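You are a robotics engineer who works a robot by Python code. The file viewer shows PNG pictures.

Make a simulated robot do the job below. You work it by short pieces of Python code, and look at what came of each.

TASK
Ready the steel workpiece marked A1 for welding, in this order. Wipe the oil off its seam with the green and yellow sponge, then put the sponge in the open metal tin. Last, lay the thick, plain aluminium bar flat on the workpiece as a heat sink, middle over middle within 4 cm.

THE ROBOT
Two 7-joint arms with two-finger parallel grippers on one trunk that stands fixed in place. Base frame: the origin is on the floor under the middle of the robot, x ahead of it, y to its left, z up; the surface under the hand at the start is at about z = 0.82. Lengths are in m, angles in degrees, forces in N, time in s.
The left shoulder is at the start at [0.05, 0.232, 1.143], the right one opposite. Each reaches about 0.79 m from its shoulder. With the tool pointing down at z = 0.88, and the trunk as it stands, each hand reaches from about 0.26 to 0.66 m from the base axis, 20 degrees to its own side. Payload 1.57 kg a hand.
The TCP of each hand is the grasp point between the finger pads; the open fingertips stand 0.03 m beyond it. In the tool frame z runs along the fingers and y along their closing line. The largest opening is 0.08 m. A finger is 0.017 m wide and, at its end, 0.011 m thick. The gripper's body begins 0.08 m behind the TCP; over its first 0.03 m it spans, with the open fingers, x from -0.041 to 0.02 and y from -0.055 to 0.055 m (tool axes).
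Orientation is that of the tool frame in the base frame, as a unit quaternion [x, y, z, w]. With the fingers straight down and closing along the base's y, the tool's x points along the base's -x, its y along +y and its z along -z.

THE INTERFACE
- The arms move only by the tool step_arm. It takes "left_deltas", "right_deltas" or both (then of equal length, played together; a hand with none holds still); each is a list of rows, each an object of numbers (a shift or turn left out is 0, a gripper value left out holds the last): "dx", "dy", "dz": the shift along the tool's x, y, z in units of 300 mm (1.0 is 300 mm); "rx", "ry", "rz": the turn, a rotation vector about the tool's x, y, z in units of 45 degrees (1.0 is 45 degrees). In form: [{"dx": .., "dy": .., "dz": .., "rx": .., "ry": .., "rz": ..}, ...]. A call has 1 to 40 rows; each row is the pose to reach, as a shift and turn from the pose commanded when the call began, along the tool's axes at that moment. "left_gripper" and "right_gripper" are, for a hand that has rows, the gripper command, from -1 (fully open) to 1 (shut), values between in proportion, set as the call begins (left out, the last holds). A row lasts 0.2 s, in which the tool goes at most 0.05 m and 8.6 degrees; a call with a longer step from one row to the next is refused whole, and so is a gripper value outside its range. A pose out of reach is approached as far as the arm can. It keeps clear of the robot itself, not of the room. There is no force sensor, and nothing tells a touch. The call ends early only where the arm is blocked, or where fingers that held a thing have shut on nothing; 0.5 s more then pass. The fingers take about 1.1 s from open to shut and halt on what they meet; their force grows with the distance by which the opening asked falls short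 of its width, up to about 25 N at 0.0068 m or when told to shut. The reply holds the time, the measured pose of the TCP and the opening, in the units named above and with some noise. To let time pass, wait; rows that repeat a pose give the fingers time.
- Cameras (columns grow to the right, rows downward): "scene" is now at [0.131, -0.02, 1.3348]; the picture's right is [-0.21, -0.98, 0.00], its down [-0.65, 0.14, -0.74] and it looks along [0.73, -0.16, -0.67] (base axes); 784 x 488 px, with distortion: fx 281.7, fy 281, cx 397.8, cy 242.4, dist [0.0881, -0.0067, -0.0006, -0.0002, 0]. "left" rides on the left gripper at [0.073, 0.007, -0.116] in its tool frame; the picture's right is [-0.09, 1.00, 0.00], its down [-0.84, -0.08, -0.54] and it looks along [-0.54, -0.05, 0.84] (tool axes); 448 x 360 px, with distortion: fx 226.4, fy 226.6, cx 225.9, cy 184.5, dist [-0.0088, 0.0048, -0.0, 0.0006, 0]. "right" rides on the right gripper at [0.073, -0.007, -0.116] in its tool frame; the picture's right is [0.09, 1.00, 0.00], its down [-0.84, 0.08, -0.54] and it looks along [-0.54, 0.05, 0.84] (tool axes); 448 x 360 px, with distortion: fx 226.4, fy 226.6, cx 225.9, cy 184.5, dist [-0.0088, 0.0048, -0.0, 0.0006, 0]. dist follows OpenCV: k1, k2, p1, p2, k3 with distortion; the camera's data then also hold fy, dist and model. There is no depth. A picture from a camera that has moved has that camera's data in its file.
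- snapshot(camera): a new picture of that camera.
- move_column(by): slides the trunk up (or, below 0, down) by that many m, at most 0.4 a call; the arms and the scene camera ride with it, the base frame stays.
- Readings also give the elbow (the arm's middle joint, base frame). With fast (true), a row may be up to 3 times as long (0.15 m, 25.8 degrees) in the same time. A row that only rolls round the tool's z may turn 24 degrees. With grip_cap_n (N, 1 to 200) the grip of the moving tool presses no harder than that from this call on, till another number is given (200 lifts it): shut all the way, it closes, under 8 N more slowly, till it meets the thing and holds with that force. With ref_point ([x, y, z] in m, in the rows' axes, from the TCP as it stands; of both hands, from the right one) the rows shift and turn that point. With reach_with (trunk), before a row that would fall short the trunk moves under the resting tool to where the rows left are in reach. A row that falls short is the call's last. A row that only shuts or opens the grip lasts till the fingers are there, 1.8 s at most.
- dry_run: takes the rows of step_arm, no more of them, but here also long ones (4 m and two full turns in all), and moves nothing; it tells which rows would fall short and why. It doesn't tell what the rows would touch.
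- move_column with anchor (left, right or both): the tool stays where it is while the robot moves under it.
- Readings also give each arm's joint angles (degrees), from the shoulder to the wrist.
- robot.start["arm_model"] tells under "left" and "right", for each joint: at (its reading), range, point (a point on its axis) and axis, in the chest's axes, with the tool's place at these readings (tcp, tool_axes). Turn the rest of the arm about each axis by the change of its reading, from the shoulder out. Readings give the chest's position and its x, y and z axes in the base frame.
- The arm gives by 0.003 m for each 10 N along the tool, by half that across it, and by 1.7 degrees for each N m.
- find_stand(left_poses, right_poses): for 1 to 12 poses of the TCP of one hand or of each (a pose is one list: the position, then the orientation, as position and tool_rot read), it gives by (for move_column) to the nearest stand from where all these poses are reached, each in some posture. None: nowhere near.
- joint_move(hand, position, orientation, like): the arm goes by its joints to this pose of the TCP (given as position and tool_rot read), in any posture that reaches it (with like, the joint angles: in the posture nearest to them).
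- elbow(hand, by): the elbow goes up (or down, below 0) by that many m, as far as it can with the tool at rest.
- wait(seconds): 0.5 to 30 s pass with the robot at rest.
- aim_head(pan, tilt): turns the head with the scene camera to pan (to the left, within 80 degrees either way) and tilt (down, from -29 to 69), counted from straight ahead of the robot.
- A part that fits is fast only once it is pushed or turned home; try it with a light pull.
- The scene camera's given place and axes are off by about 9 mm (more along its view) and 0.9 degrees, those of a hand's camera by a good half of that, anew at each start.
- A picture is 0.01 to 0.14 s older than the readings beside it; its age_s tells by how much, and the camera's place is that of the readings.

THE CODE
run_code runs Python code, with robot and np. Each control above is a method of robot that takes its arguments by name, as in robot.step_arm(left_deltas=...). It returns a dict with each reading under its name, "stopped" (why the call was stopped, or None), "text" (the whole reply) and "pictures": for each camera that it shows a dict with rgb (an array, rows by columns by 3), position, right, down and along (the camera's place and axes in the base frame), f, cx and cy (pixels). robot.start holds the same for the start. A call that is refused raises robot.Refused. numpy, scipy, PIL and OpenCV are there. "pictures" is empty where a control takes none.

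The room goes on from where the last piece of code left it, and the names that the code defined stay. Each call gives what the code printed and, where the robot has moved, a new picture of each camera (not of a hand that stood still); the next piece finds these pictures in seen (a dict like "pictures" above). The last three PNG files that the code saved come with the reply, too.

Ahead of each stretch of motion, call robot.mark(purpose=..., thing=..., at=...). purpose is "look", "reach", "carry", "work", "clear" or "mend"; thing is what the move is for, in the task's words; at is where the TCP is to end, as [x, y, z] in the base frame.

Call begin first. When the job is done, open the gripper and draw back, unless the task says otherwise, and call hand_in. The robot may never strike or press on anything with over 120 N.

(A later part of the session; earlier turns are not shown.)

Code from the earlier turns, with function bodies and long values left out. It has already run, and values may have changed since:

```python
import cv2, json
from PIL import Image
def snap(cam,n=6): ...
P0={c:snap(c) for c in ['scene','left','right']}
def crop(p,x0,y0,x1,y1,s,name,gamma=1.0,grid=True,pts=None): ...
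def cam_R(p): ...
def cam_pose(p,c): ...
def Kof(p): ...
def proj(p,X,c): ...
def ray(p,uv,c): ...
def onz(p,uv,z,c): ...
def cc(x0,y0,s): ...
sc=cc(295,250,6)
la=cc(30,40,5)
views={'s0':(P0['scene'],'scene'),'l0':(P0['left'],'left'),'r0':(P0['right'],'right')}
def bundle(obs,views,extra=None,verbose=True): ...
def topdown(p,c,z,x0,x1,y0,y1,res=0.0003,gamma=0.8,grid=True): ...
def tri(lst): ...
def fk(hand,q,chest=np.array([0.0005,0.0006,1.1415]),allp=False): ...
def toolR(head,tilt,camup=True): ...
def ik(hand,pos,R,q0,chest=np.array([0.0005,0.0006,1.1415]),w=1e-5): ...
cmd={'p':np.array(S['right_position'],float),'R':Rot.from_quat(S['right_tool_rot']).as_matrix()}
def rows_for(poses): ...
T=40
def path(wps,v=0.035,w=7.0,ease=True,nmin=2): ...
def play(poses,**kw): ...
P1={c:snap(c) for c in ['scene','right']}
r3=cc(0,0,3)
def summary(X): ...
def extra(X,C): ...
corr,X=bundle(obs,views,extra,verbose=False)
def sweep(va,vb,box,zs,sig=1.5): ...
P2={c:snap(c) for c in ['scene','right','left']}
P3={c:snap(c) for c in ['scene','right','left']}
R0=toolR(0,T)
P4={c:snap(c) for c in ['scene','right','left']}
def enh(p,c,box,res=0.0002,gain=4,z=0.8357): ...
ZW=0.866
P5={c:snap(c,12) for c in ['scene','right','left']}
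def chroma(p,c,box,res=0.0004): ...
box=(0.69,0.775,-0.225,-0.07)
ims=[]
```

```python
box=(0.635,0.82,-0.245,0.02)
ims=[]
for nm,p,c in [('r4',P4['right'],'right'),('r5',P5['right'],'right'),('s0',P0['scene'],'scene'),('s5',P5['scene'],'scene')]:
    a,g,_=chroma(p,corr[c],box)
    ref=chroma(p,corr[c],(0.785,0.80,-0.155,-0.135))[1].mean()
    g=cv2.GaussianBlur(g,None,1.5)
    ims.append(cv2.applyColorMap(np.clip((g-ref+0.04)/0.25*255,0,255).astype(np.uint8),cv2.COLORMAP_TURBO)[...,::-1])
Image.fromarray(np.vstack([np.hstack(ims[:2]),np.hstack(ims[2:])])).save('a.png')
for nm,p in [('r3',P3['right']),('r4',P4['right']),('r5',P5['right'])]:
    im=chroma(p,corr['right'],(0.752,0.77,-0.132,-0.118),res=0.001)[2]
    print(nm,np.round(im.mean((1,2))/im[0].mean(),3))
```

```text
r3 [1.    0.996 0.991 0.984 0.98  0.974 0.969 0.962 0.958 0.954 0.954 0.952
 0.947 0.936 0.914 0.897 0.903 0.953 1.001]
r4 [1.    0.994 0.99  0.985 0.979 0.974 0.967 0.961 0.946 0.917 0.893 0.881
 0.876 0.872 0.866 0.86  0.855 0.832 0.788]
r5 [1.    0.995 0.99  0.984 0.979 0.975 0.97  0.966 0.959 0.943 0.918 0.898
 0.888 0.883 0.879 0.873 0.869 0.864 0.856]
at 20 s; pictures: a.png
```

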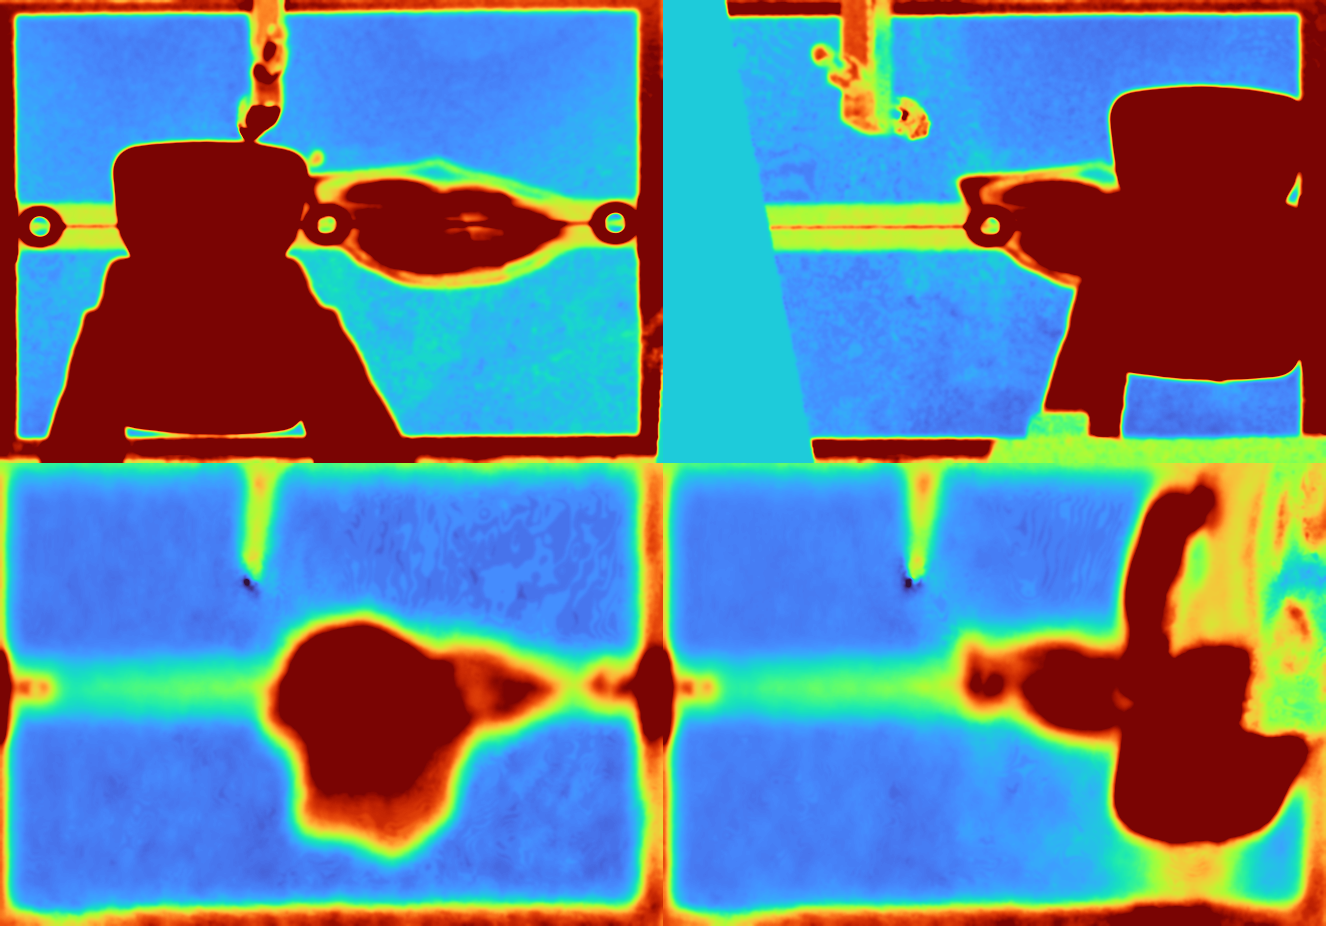

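```python
for a_,b_ in [((1016,400),(940,72)),((1026,443),(985,73)),((1015,330),(874,47)),((1020,378),(920,57)),((1015,251),(803,22)),((1016,303),(848,37))]:
    print('offcut',tri({'l0':la(*a_),'r1':r3(*b_)}))
print('offcut2 right end',tri({'l0':la(865,256),'s0':sc(178,452)}),tri({'l0':la(867,310),'s0':sc(176,407)}))
views.update({'s4':(P4['scene'],'scene'),'l4':(P4['left'],'left'),'s2':(P2['scene'],'scene'),'l2':(P2['left'],'left')})
def campts(p,head):
    o,_=cam_pose(p,corr['right']); h=np.array([np.cos(np.radians(head)),np.sin(np.radians(head)),0])
    return np.array([o+[0,0,d]+e*h for d in (0,0.02,0.04,0.06) for e in (0,-0.04,-0.08,-0.12)])
crop(P1['scene'],410,150,540,260,9,'a.png',0.7,pts=proj(P1['scene'],campts(P1['right'],102),corr['scene']))
crop(P0['scene'],150,0,350,130,6,'b.png',0.7,pts=proj(P0['scene'],np.array([P0['left']['position']-d*P0['left']['along'] for d in (0,0.02,0.04,0.06)]),corr['scene']))
crop(P0['scene'],560,0,784,130,5,'c.png',0.7,pts=proj(P0['scene'],np.array([P0['right']['position']-d*P0['right']['along'] for d in (0,0.02,0.04,0.06)]),corr['scene']))
```

```text
offcut (array([0.5212, 0.0595, 0.8279]), [0.2, 0.2])
offcut (array([0.5378, 0.0622, 0.8305]), [0.1, 0.1])
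offcut (array([0.4942, 0.0611, 0.8283]), [0.3, 0.3])
offcut (array([0.5122, 0.0617, 0.8294]), [0.1, 0.1])
offcut (array([0.4657, 0.0632, 0.8276]), [0.1, 0.1])
offcut (array([0.4839, 0.0622, 0.8282]), [0.1, 0.1])
offcut2 right end (array([0.4402, 0.0345, 0.8893]), [22.9, 22.9]) (array([0.4551, 0.0337, 0.8925]), [23.9, 23.9])
at 20 s; pictures: a.png, b.png, c.png
```

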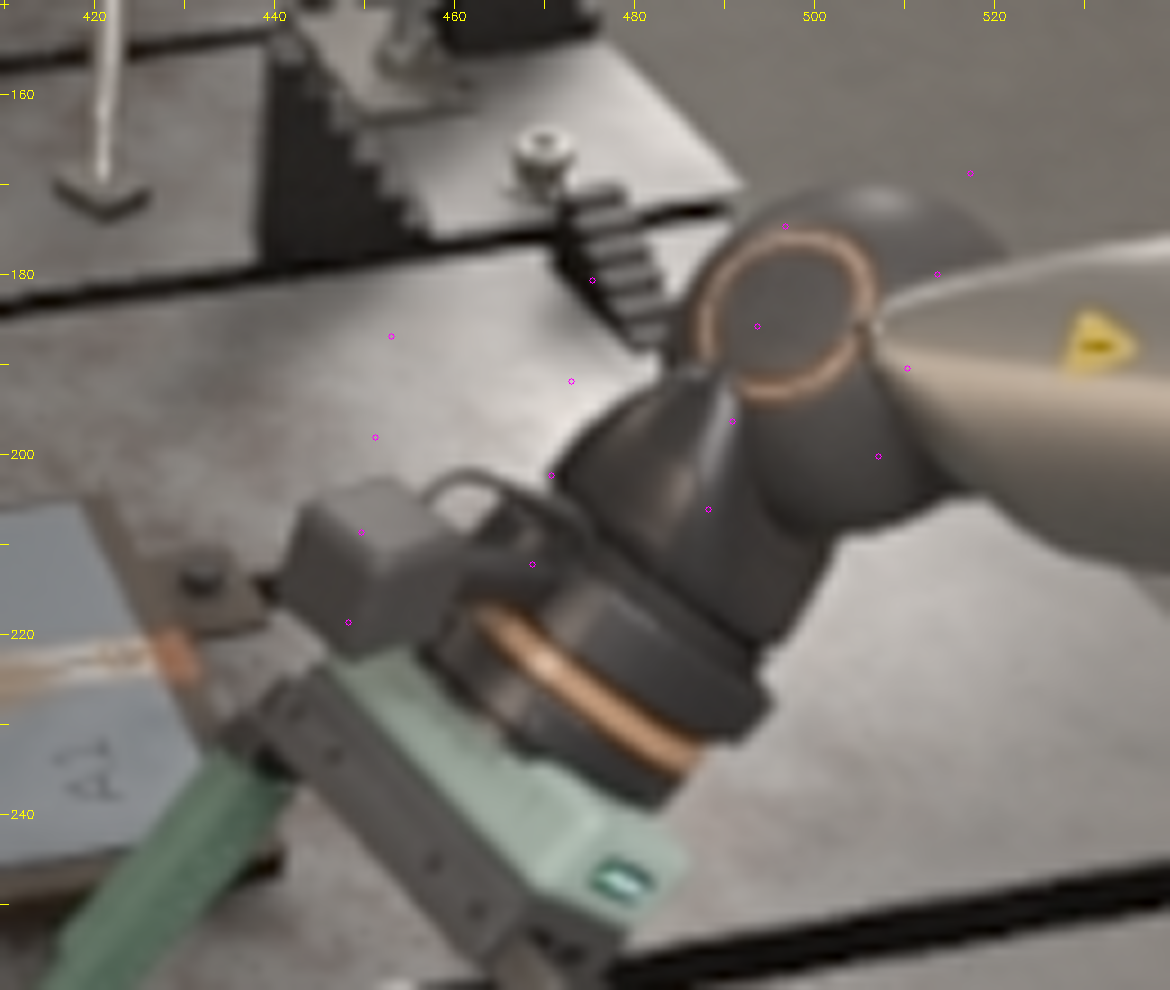

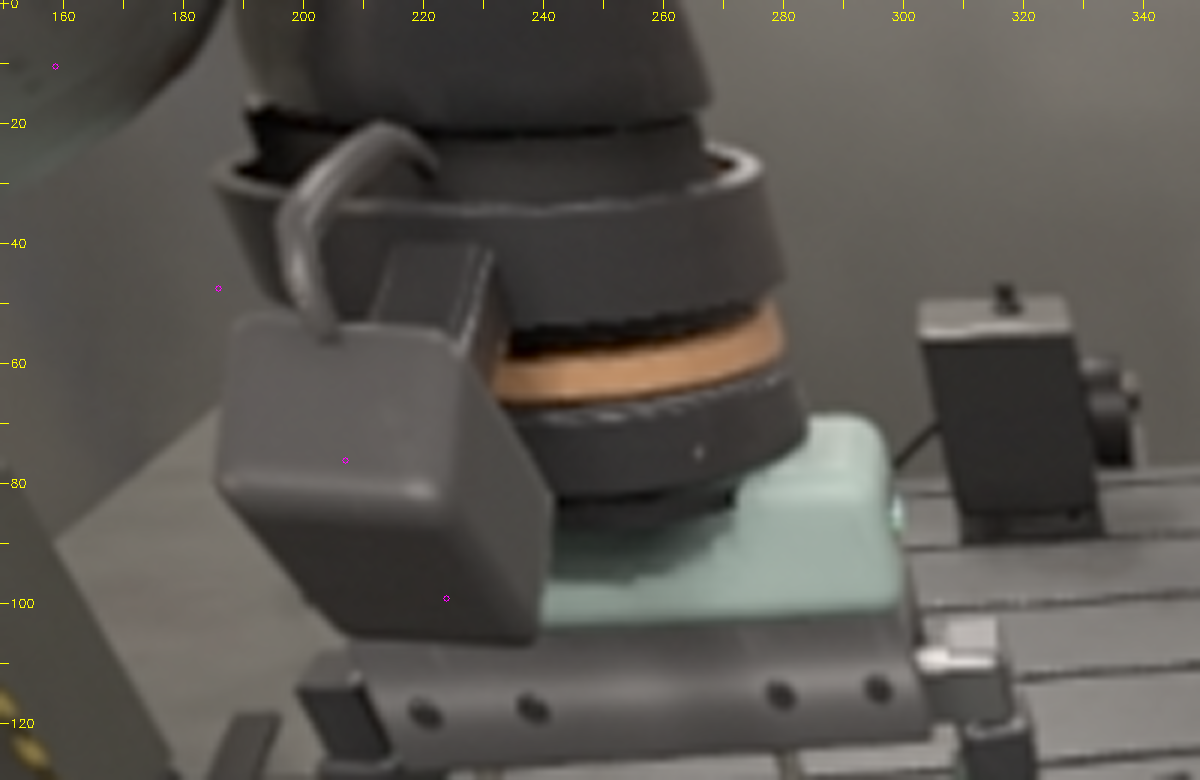

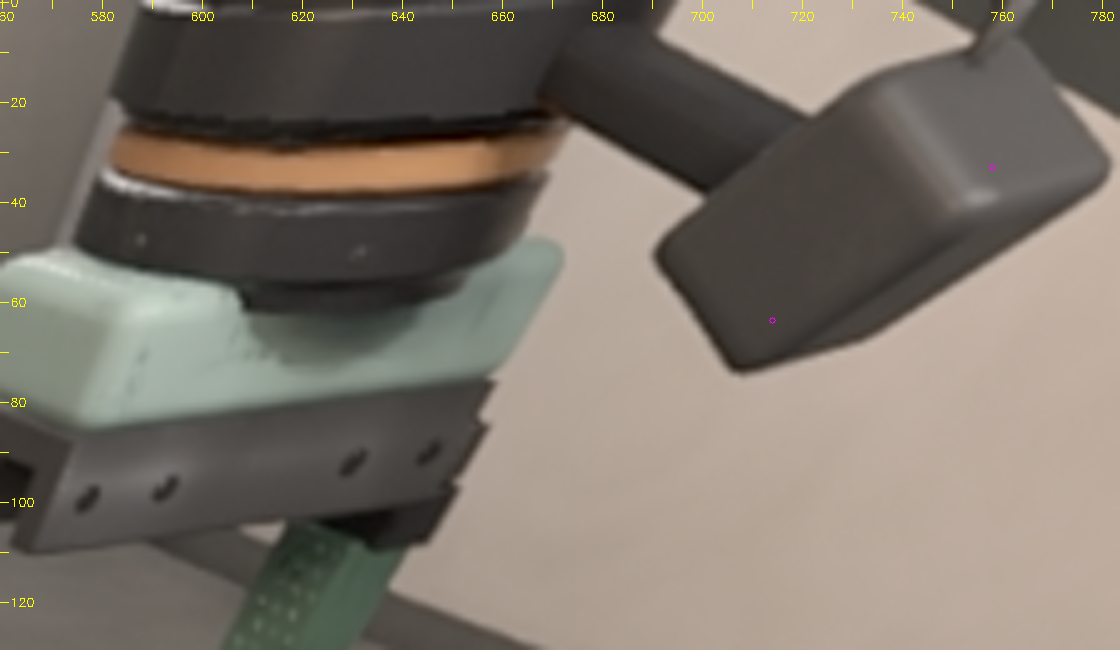

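```python
robot.mark(purpose='carry',thing='green and yellow sponge',at=[0.481,0.0327,0.866])
pp=path([([0.695,-0.195,0.895],R0),([0.57,-0.13,0.925],R0),([0.50,-0.04,0.927],R0),([0.481,0.0327,0.922],R0)],v=0.035)
print(robot.dry_run(right_deltas=rows_for(pp))['text'])
r=play(pp)
P6={c:snap(c,8) for c in ['scene','right','left']}
crop(P6['right'],100,20,360,300,4,'a.png',0.7)
Image.fromarray(topdown(P6['right'],corr['right'],0.8775,0.38,0.62,-0.08,0.15,gamma=0.7)).save('b.png')
crop(P6['left'],100,130,260,260,7,'c.png',0.8)
```

```text
every row is in reach
12 rows; t 23.1 pos [0.4817 0.0316 0.9194] err mm [ 0.7 -1.1 -2.6] rot err [-0.08  0.01  0.22] w 0.0464 q [103.1, 2.6, -114.6, 100.5, -122.9, 72.4, 109.0] chest [-0.0, 0.0004, 1.1419]
at 23 s; pictures: scene, right, a.png, b.png, c.png
```

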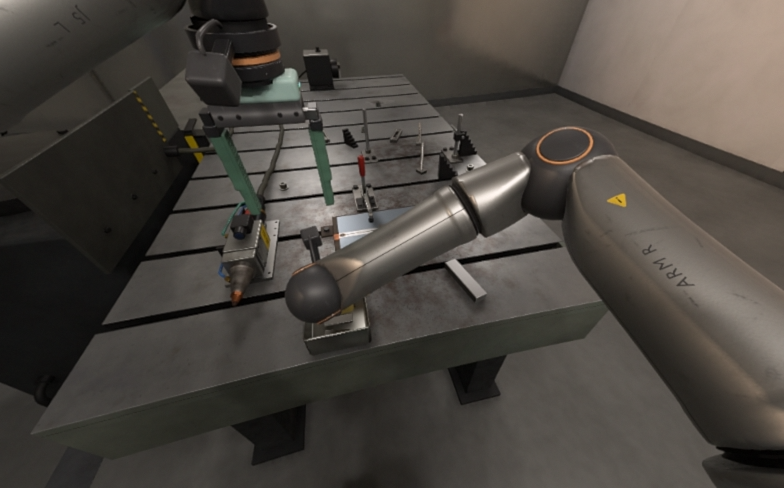

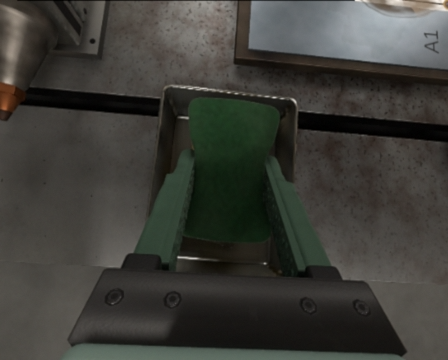

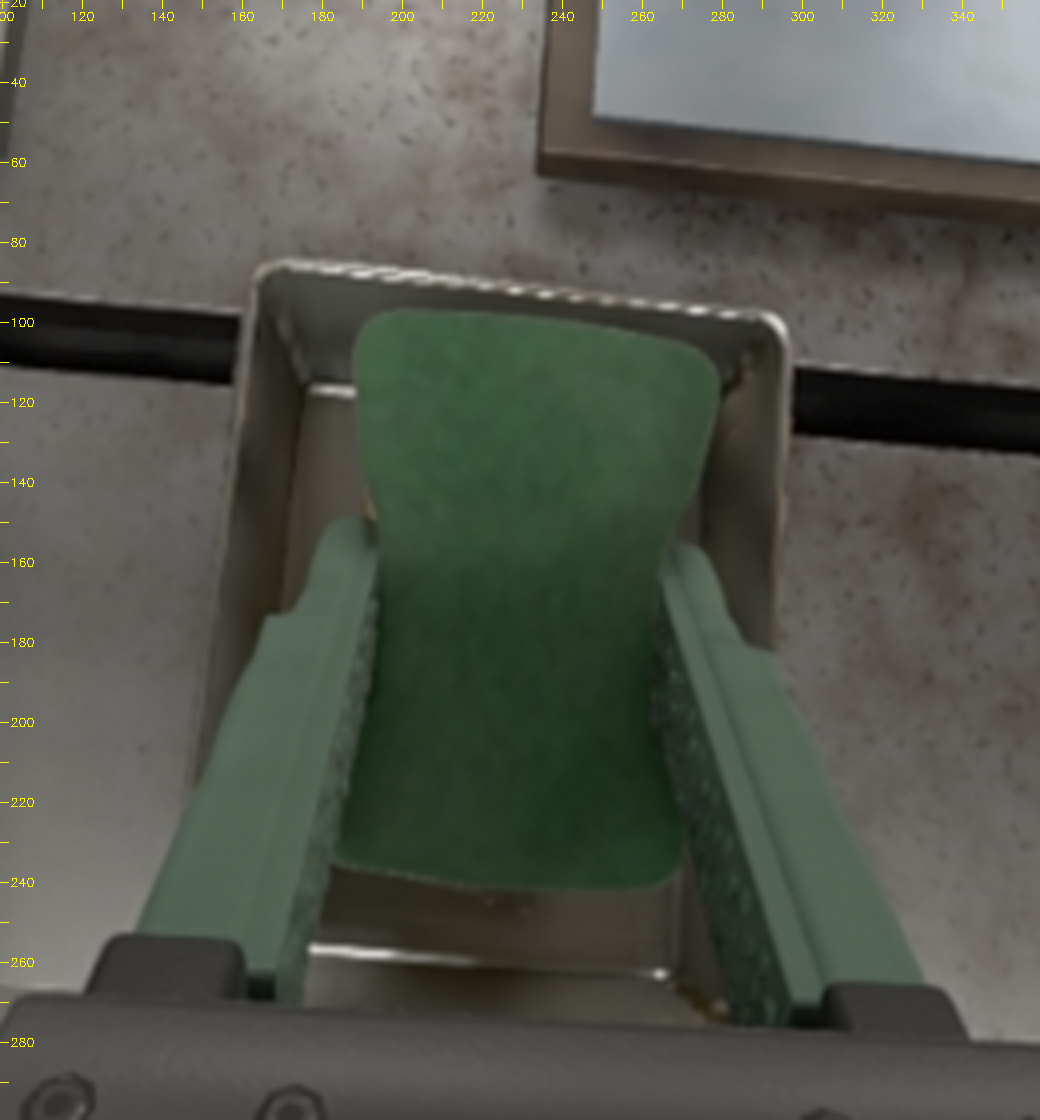

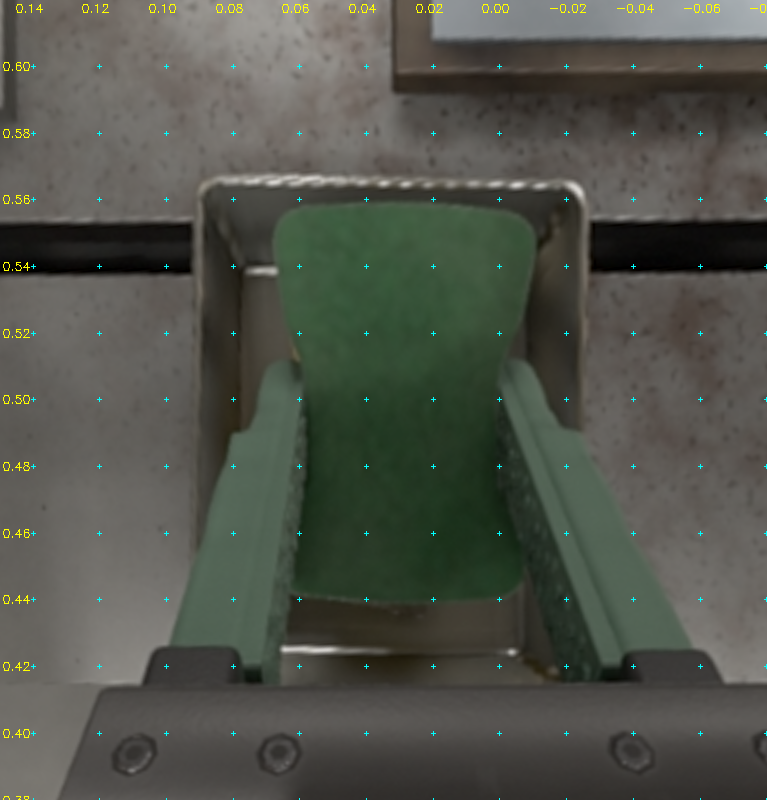

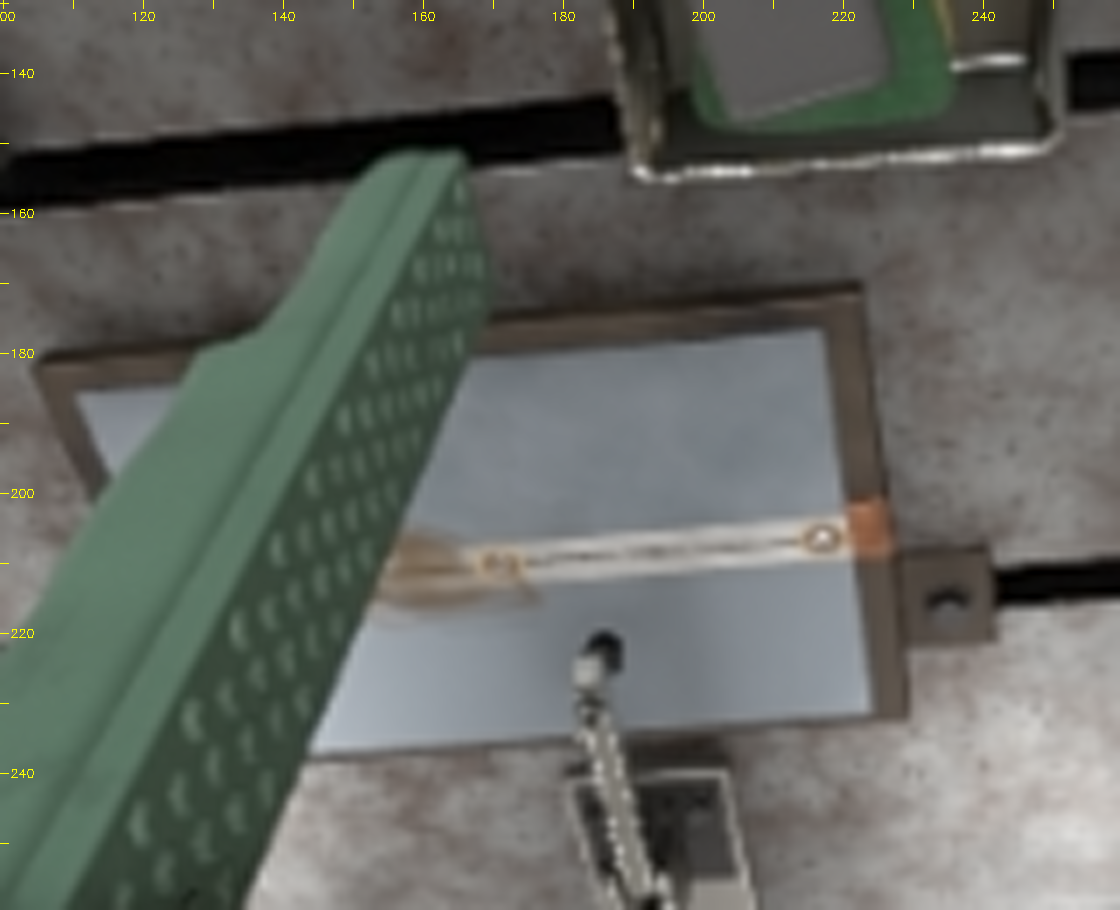

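```python
crop(P6['right'],228,0,448,100,6,'a.png',1.0)
Image.fromarray(topdown(P6['right'],corr['right'],0.8357,0.60,0.78,-0.26,0.04,gamma=1)).save('b.png')
```

```text
at 23 s; pictures: a.png, b.png
```

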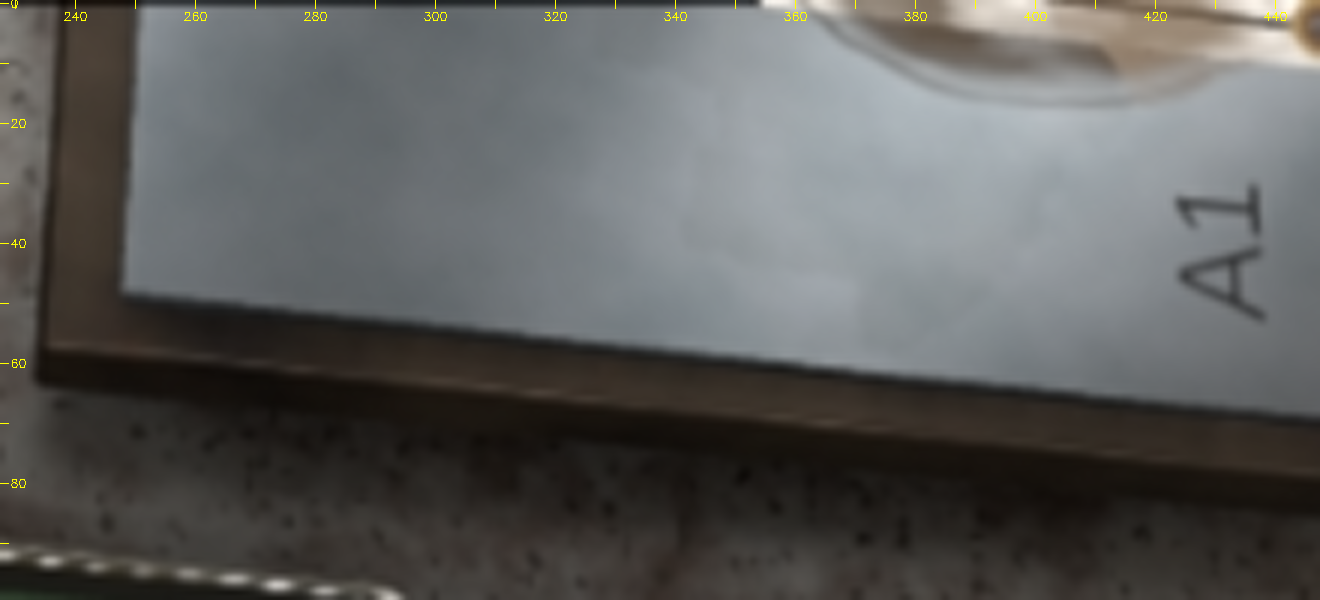

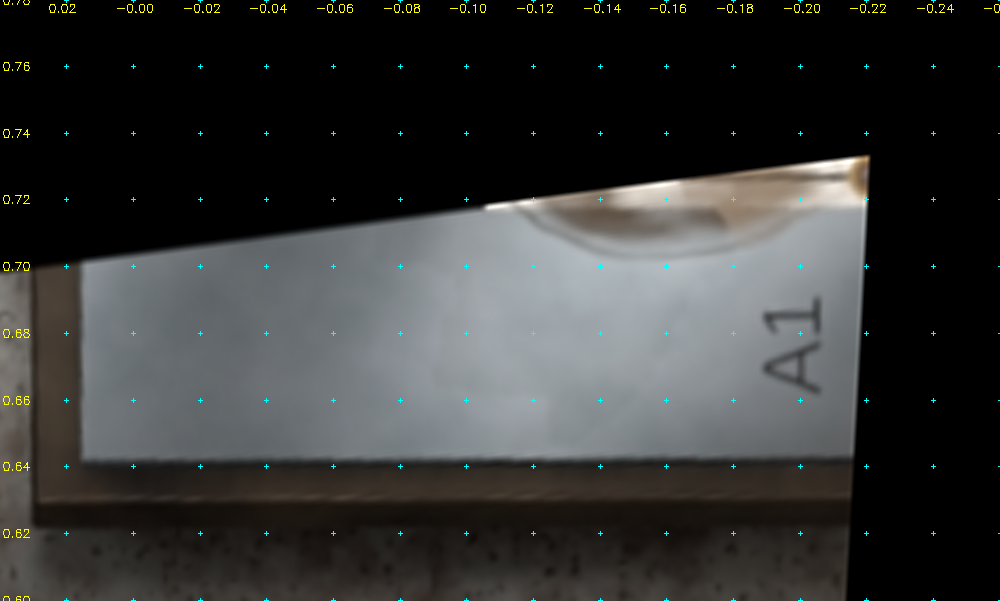

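```python
robot.mark(purpose='carry',thing='green and yellow sponge',at=[0.481,0.0327,0.866])
r=play(path([([0.481,0.0327,0.866],R0)],v=0.018))
robot.mark(purpose='clear',thing='green and yellow sponge',at=[0.478,0.0327,0.922])
r=play([(cmd['p'],cmd['R'])],right_gripper=-0.78)
P7={c:snap(c,6) for c in ['scene','right','left']}
crop(P7['right'],100,20,360,300,4,'a.png',0.7)
```

```text
5 rows; t 24.5 pos [0.4797 0.0306 0.8672] err mm [-1.3 -2.1  1.2] rot err [ 0.07 -0.13  0.15] w 0.0464 q [97.1, 0.6, -119.6, 97.7, -129.5, 69.8, 113.2] chest [0.0006, -0.0008, 1.1424]
1 rows; t 25.0 pos [0.4806 0.0304 0.8675] err mm [-0.4 -2.3  1.5] rot err [ 0.07 -0.13  0.15] w 0.0713 q [97.1, 0.6, -119.6, 97.8, -129.6, 69.9, 113.4] chest [0.0005, -0.0008, 1.1424]
at 25 s; pictures: scene, right, a.png
```

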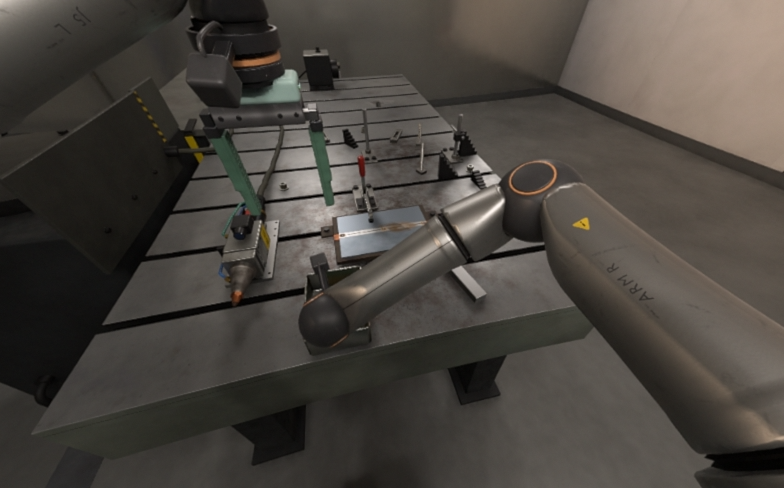

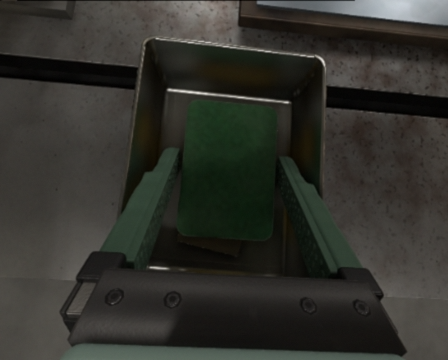

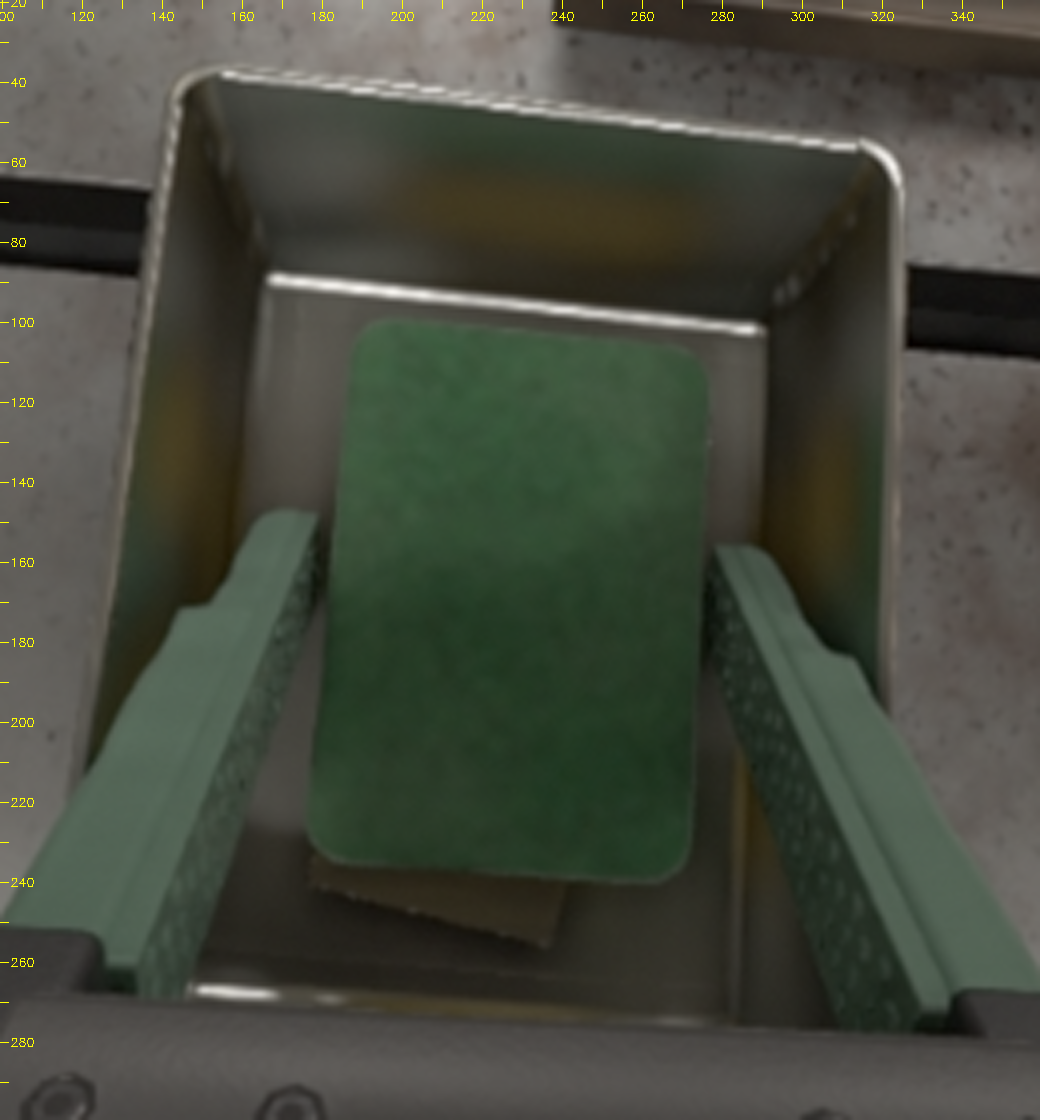

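```python
robot.mark(purpose='clear',thing='green and yellow sponge',at=[0.479,0.0327,0.922])
r=play(path([([0.479,0.0327,0.922],R0)],v=0.028))
robot.mark(purpose='reach',thing='thick, plain aluminium bar',at=[0.500,-0.2636,0.851])
r=play(path([([0.481,-0.08,0.926],toolR(5,T)),([0.488,-0.22,0.912],toolR(12,T)),([0.492,-0.2655,0.89],toolR(14,T))],v=0.04),right_gripper=-0.4)
P8={c:snap(c,8) for c in ['scene','right','left']}
crop(P8['scene'],295,190,495,360,6,'a.png',0.8)
Image.fromarray(topdown(P8['right'],corr['right'],0.8355,0.42,0.62,-0.36,-0.16,res=0.0002,gamma=0.8)).save('b.png')
```

```text
4 rows; t 26.3 pos [0.4779 0.0328 0.9218] err mm [-1.1  0.1 -0.2] rot err [ 0.07 -0.13  0.15] w 0.0713 q [103.8, 2.3, -114.9, 101.0, -122.5, 72.3, 109.7] chest [-0.0005, -0.0013, 1.143]
9 rows; t 28.5 pos [ 0.4904 -0.2655  0.8916] err mm [-1.6  0.   1.6] rot err [-0.29  0.14 -0.16] w 0.0564 q [102.1, 66.3, -123.0, 119.0, -133.7, 41.8, 60.9] chest [-0.0006, -0.0014, 1.1431]
at 29 s; pictures: scene, right, a.png, b.png
```

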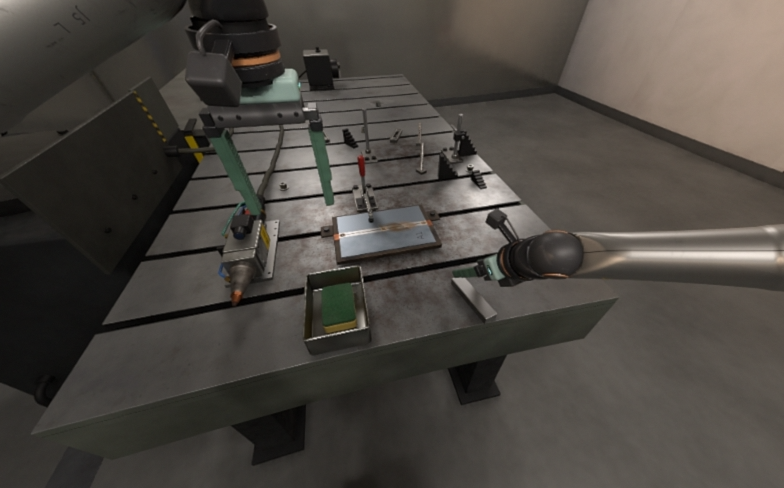

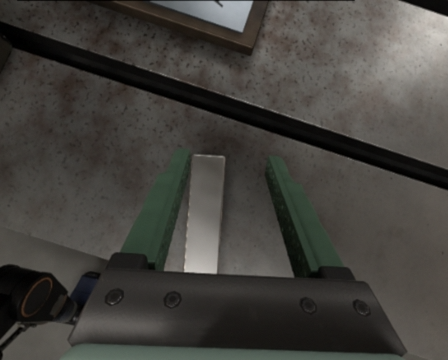

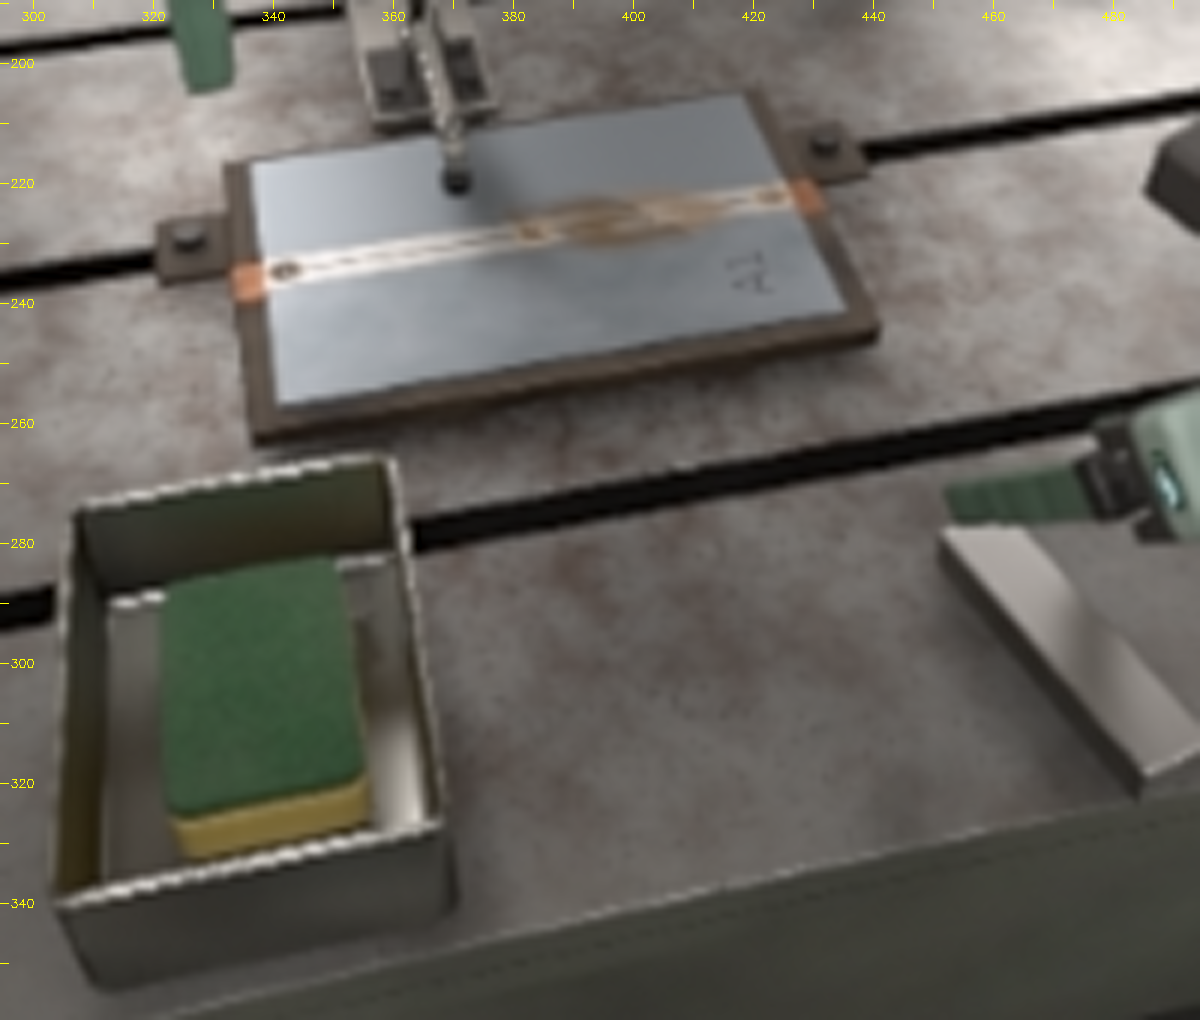

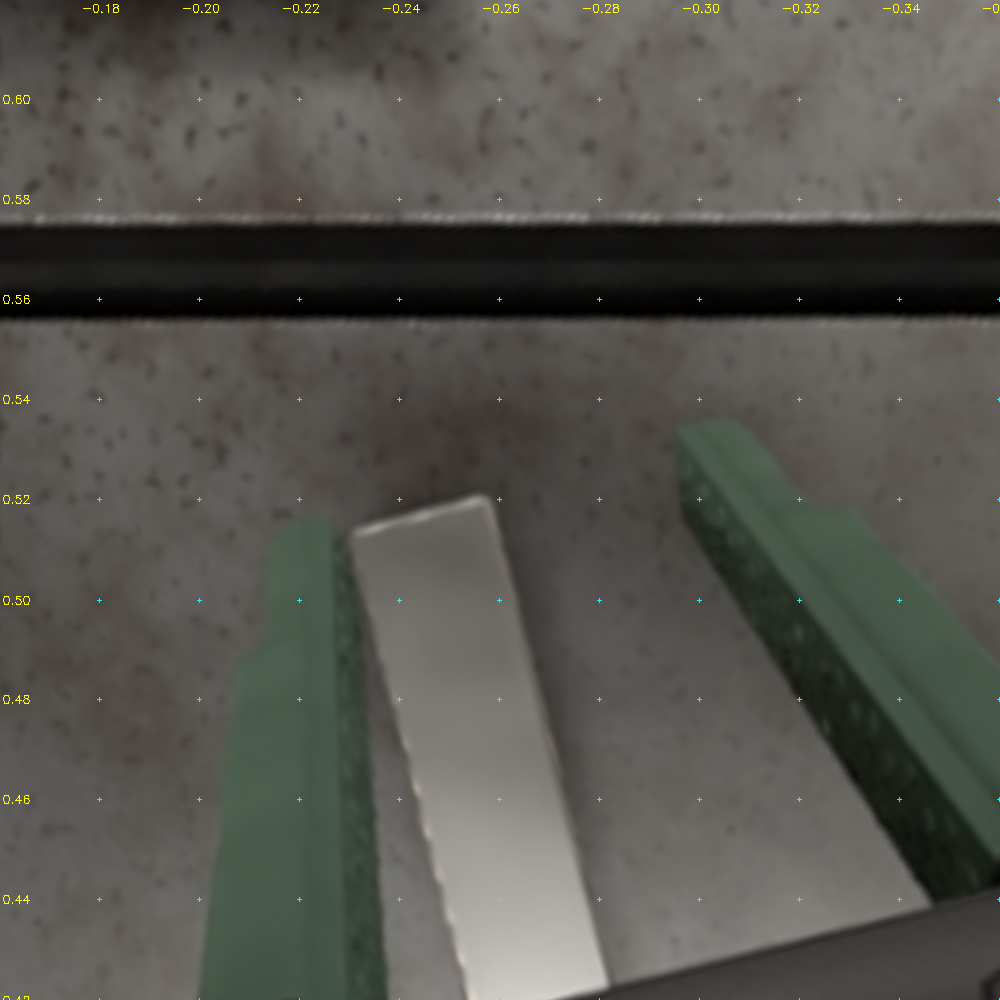

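```python
P9={c:snap(c,8) for c in ['scene','right','left']}
box=(0.36,0.60,-0.36,-0.18)
Image.fromarray(np.hstack([topdown(P9[c],corr[c],0.8355,*box,res=0.0004) for c in ['scene','left','right']])).save('a.png')
Image.fromarray(np.hstack([topdown(P['left'],corr['left'],0.8355,*box,res=0.0004) for P in [P0,P7,P8]])).save('b.png')
crop(P9['left'],0,20,160,180,7,'c.png',0.8)
d=np.abs(P9['scene']['rgb']-P8['scene']['rgb']).mean(2); print(d.max())
```

```text
1.5
at 29 s; pictures: a.png, b.png, c.png
```

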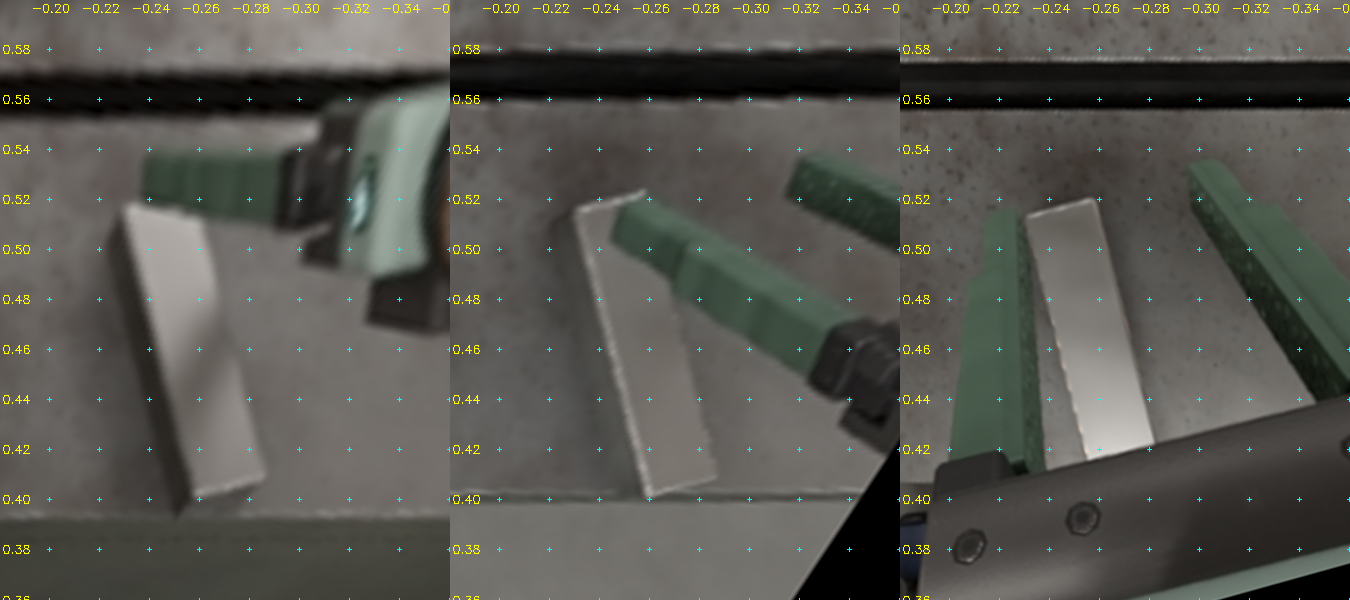

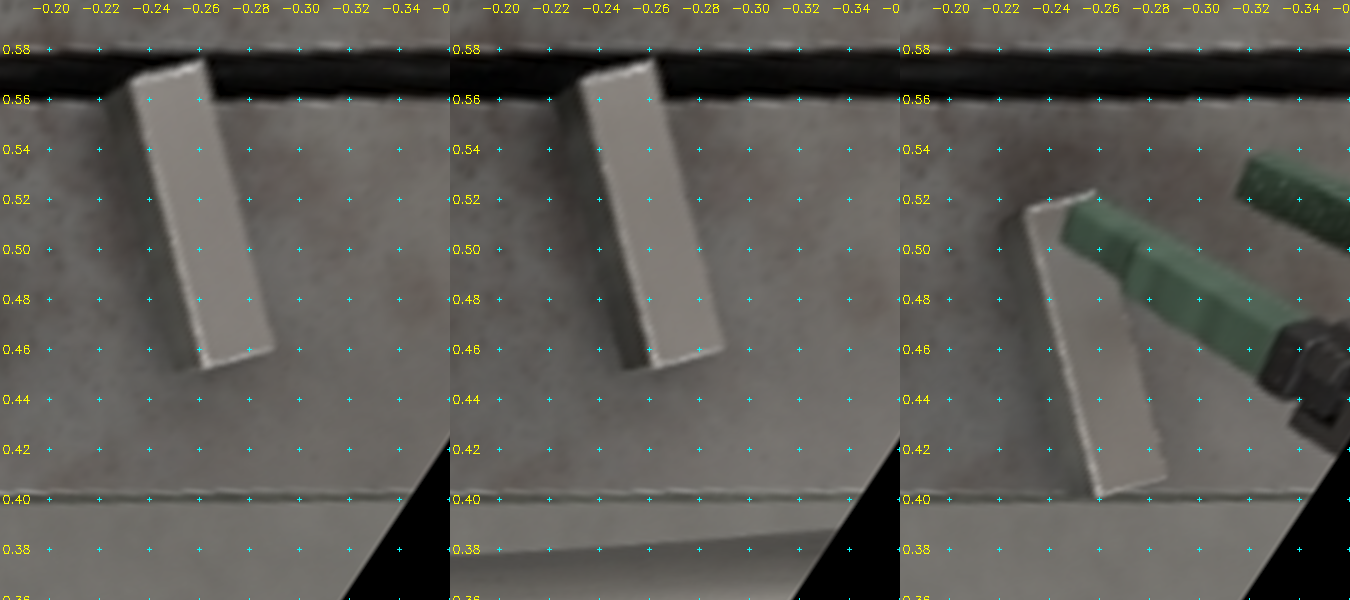

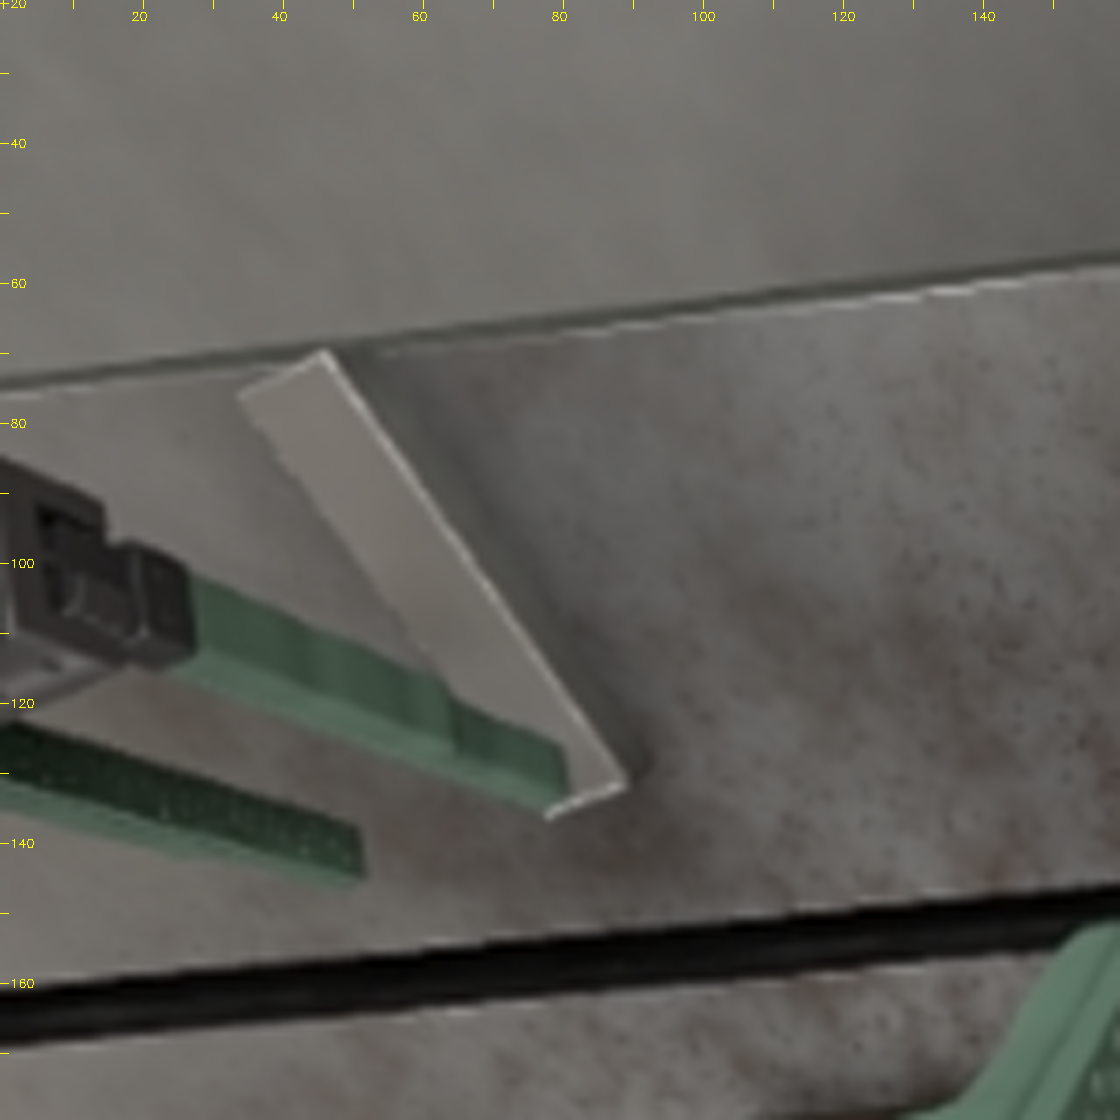

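```python
RB=toolR(14,T); GB=[0.4467,-0.2623,0.8505]
pp=path([([0.453,-0.262,0.878],RB),(GB,RB)],v=0.018)
d=robot.dry_run(right_deltas=rows_for(pp))['text']; print(d)
if 'every row' in d:
    robot.mark(purpose='reach',thing='thick, plain aluminium bar',at=GB)
    r=play(pp)
    P10={c:snap(c,6) for c in ['scene','right','left']}
    Image.fromarray(np.hstack([topdown(P10[c],corr[c],0.8355,*box,res=0.0004) for c in ['scene','left','right']])).save('a.png')
    crop(P10['scene'],430,250,540,340,10,'b.png',0.8)
```

```text
every row is in reach
6 rows; t 30.2 pos [ 0.4435 -0.261   0.8511] err mm [-3.2  1.3  0.6] rot err [-0.12 -0.06 -0.23] w 0.0564 q [92.5, 70.1, -122.5, 125.6, -150.0, 43.2, 71.0] chest [-0.0005, -0.0013, 1.1431]
at 30 s; pictures: scene, right, a.png, b.png
```

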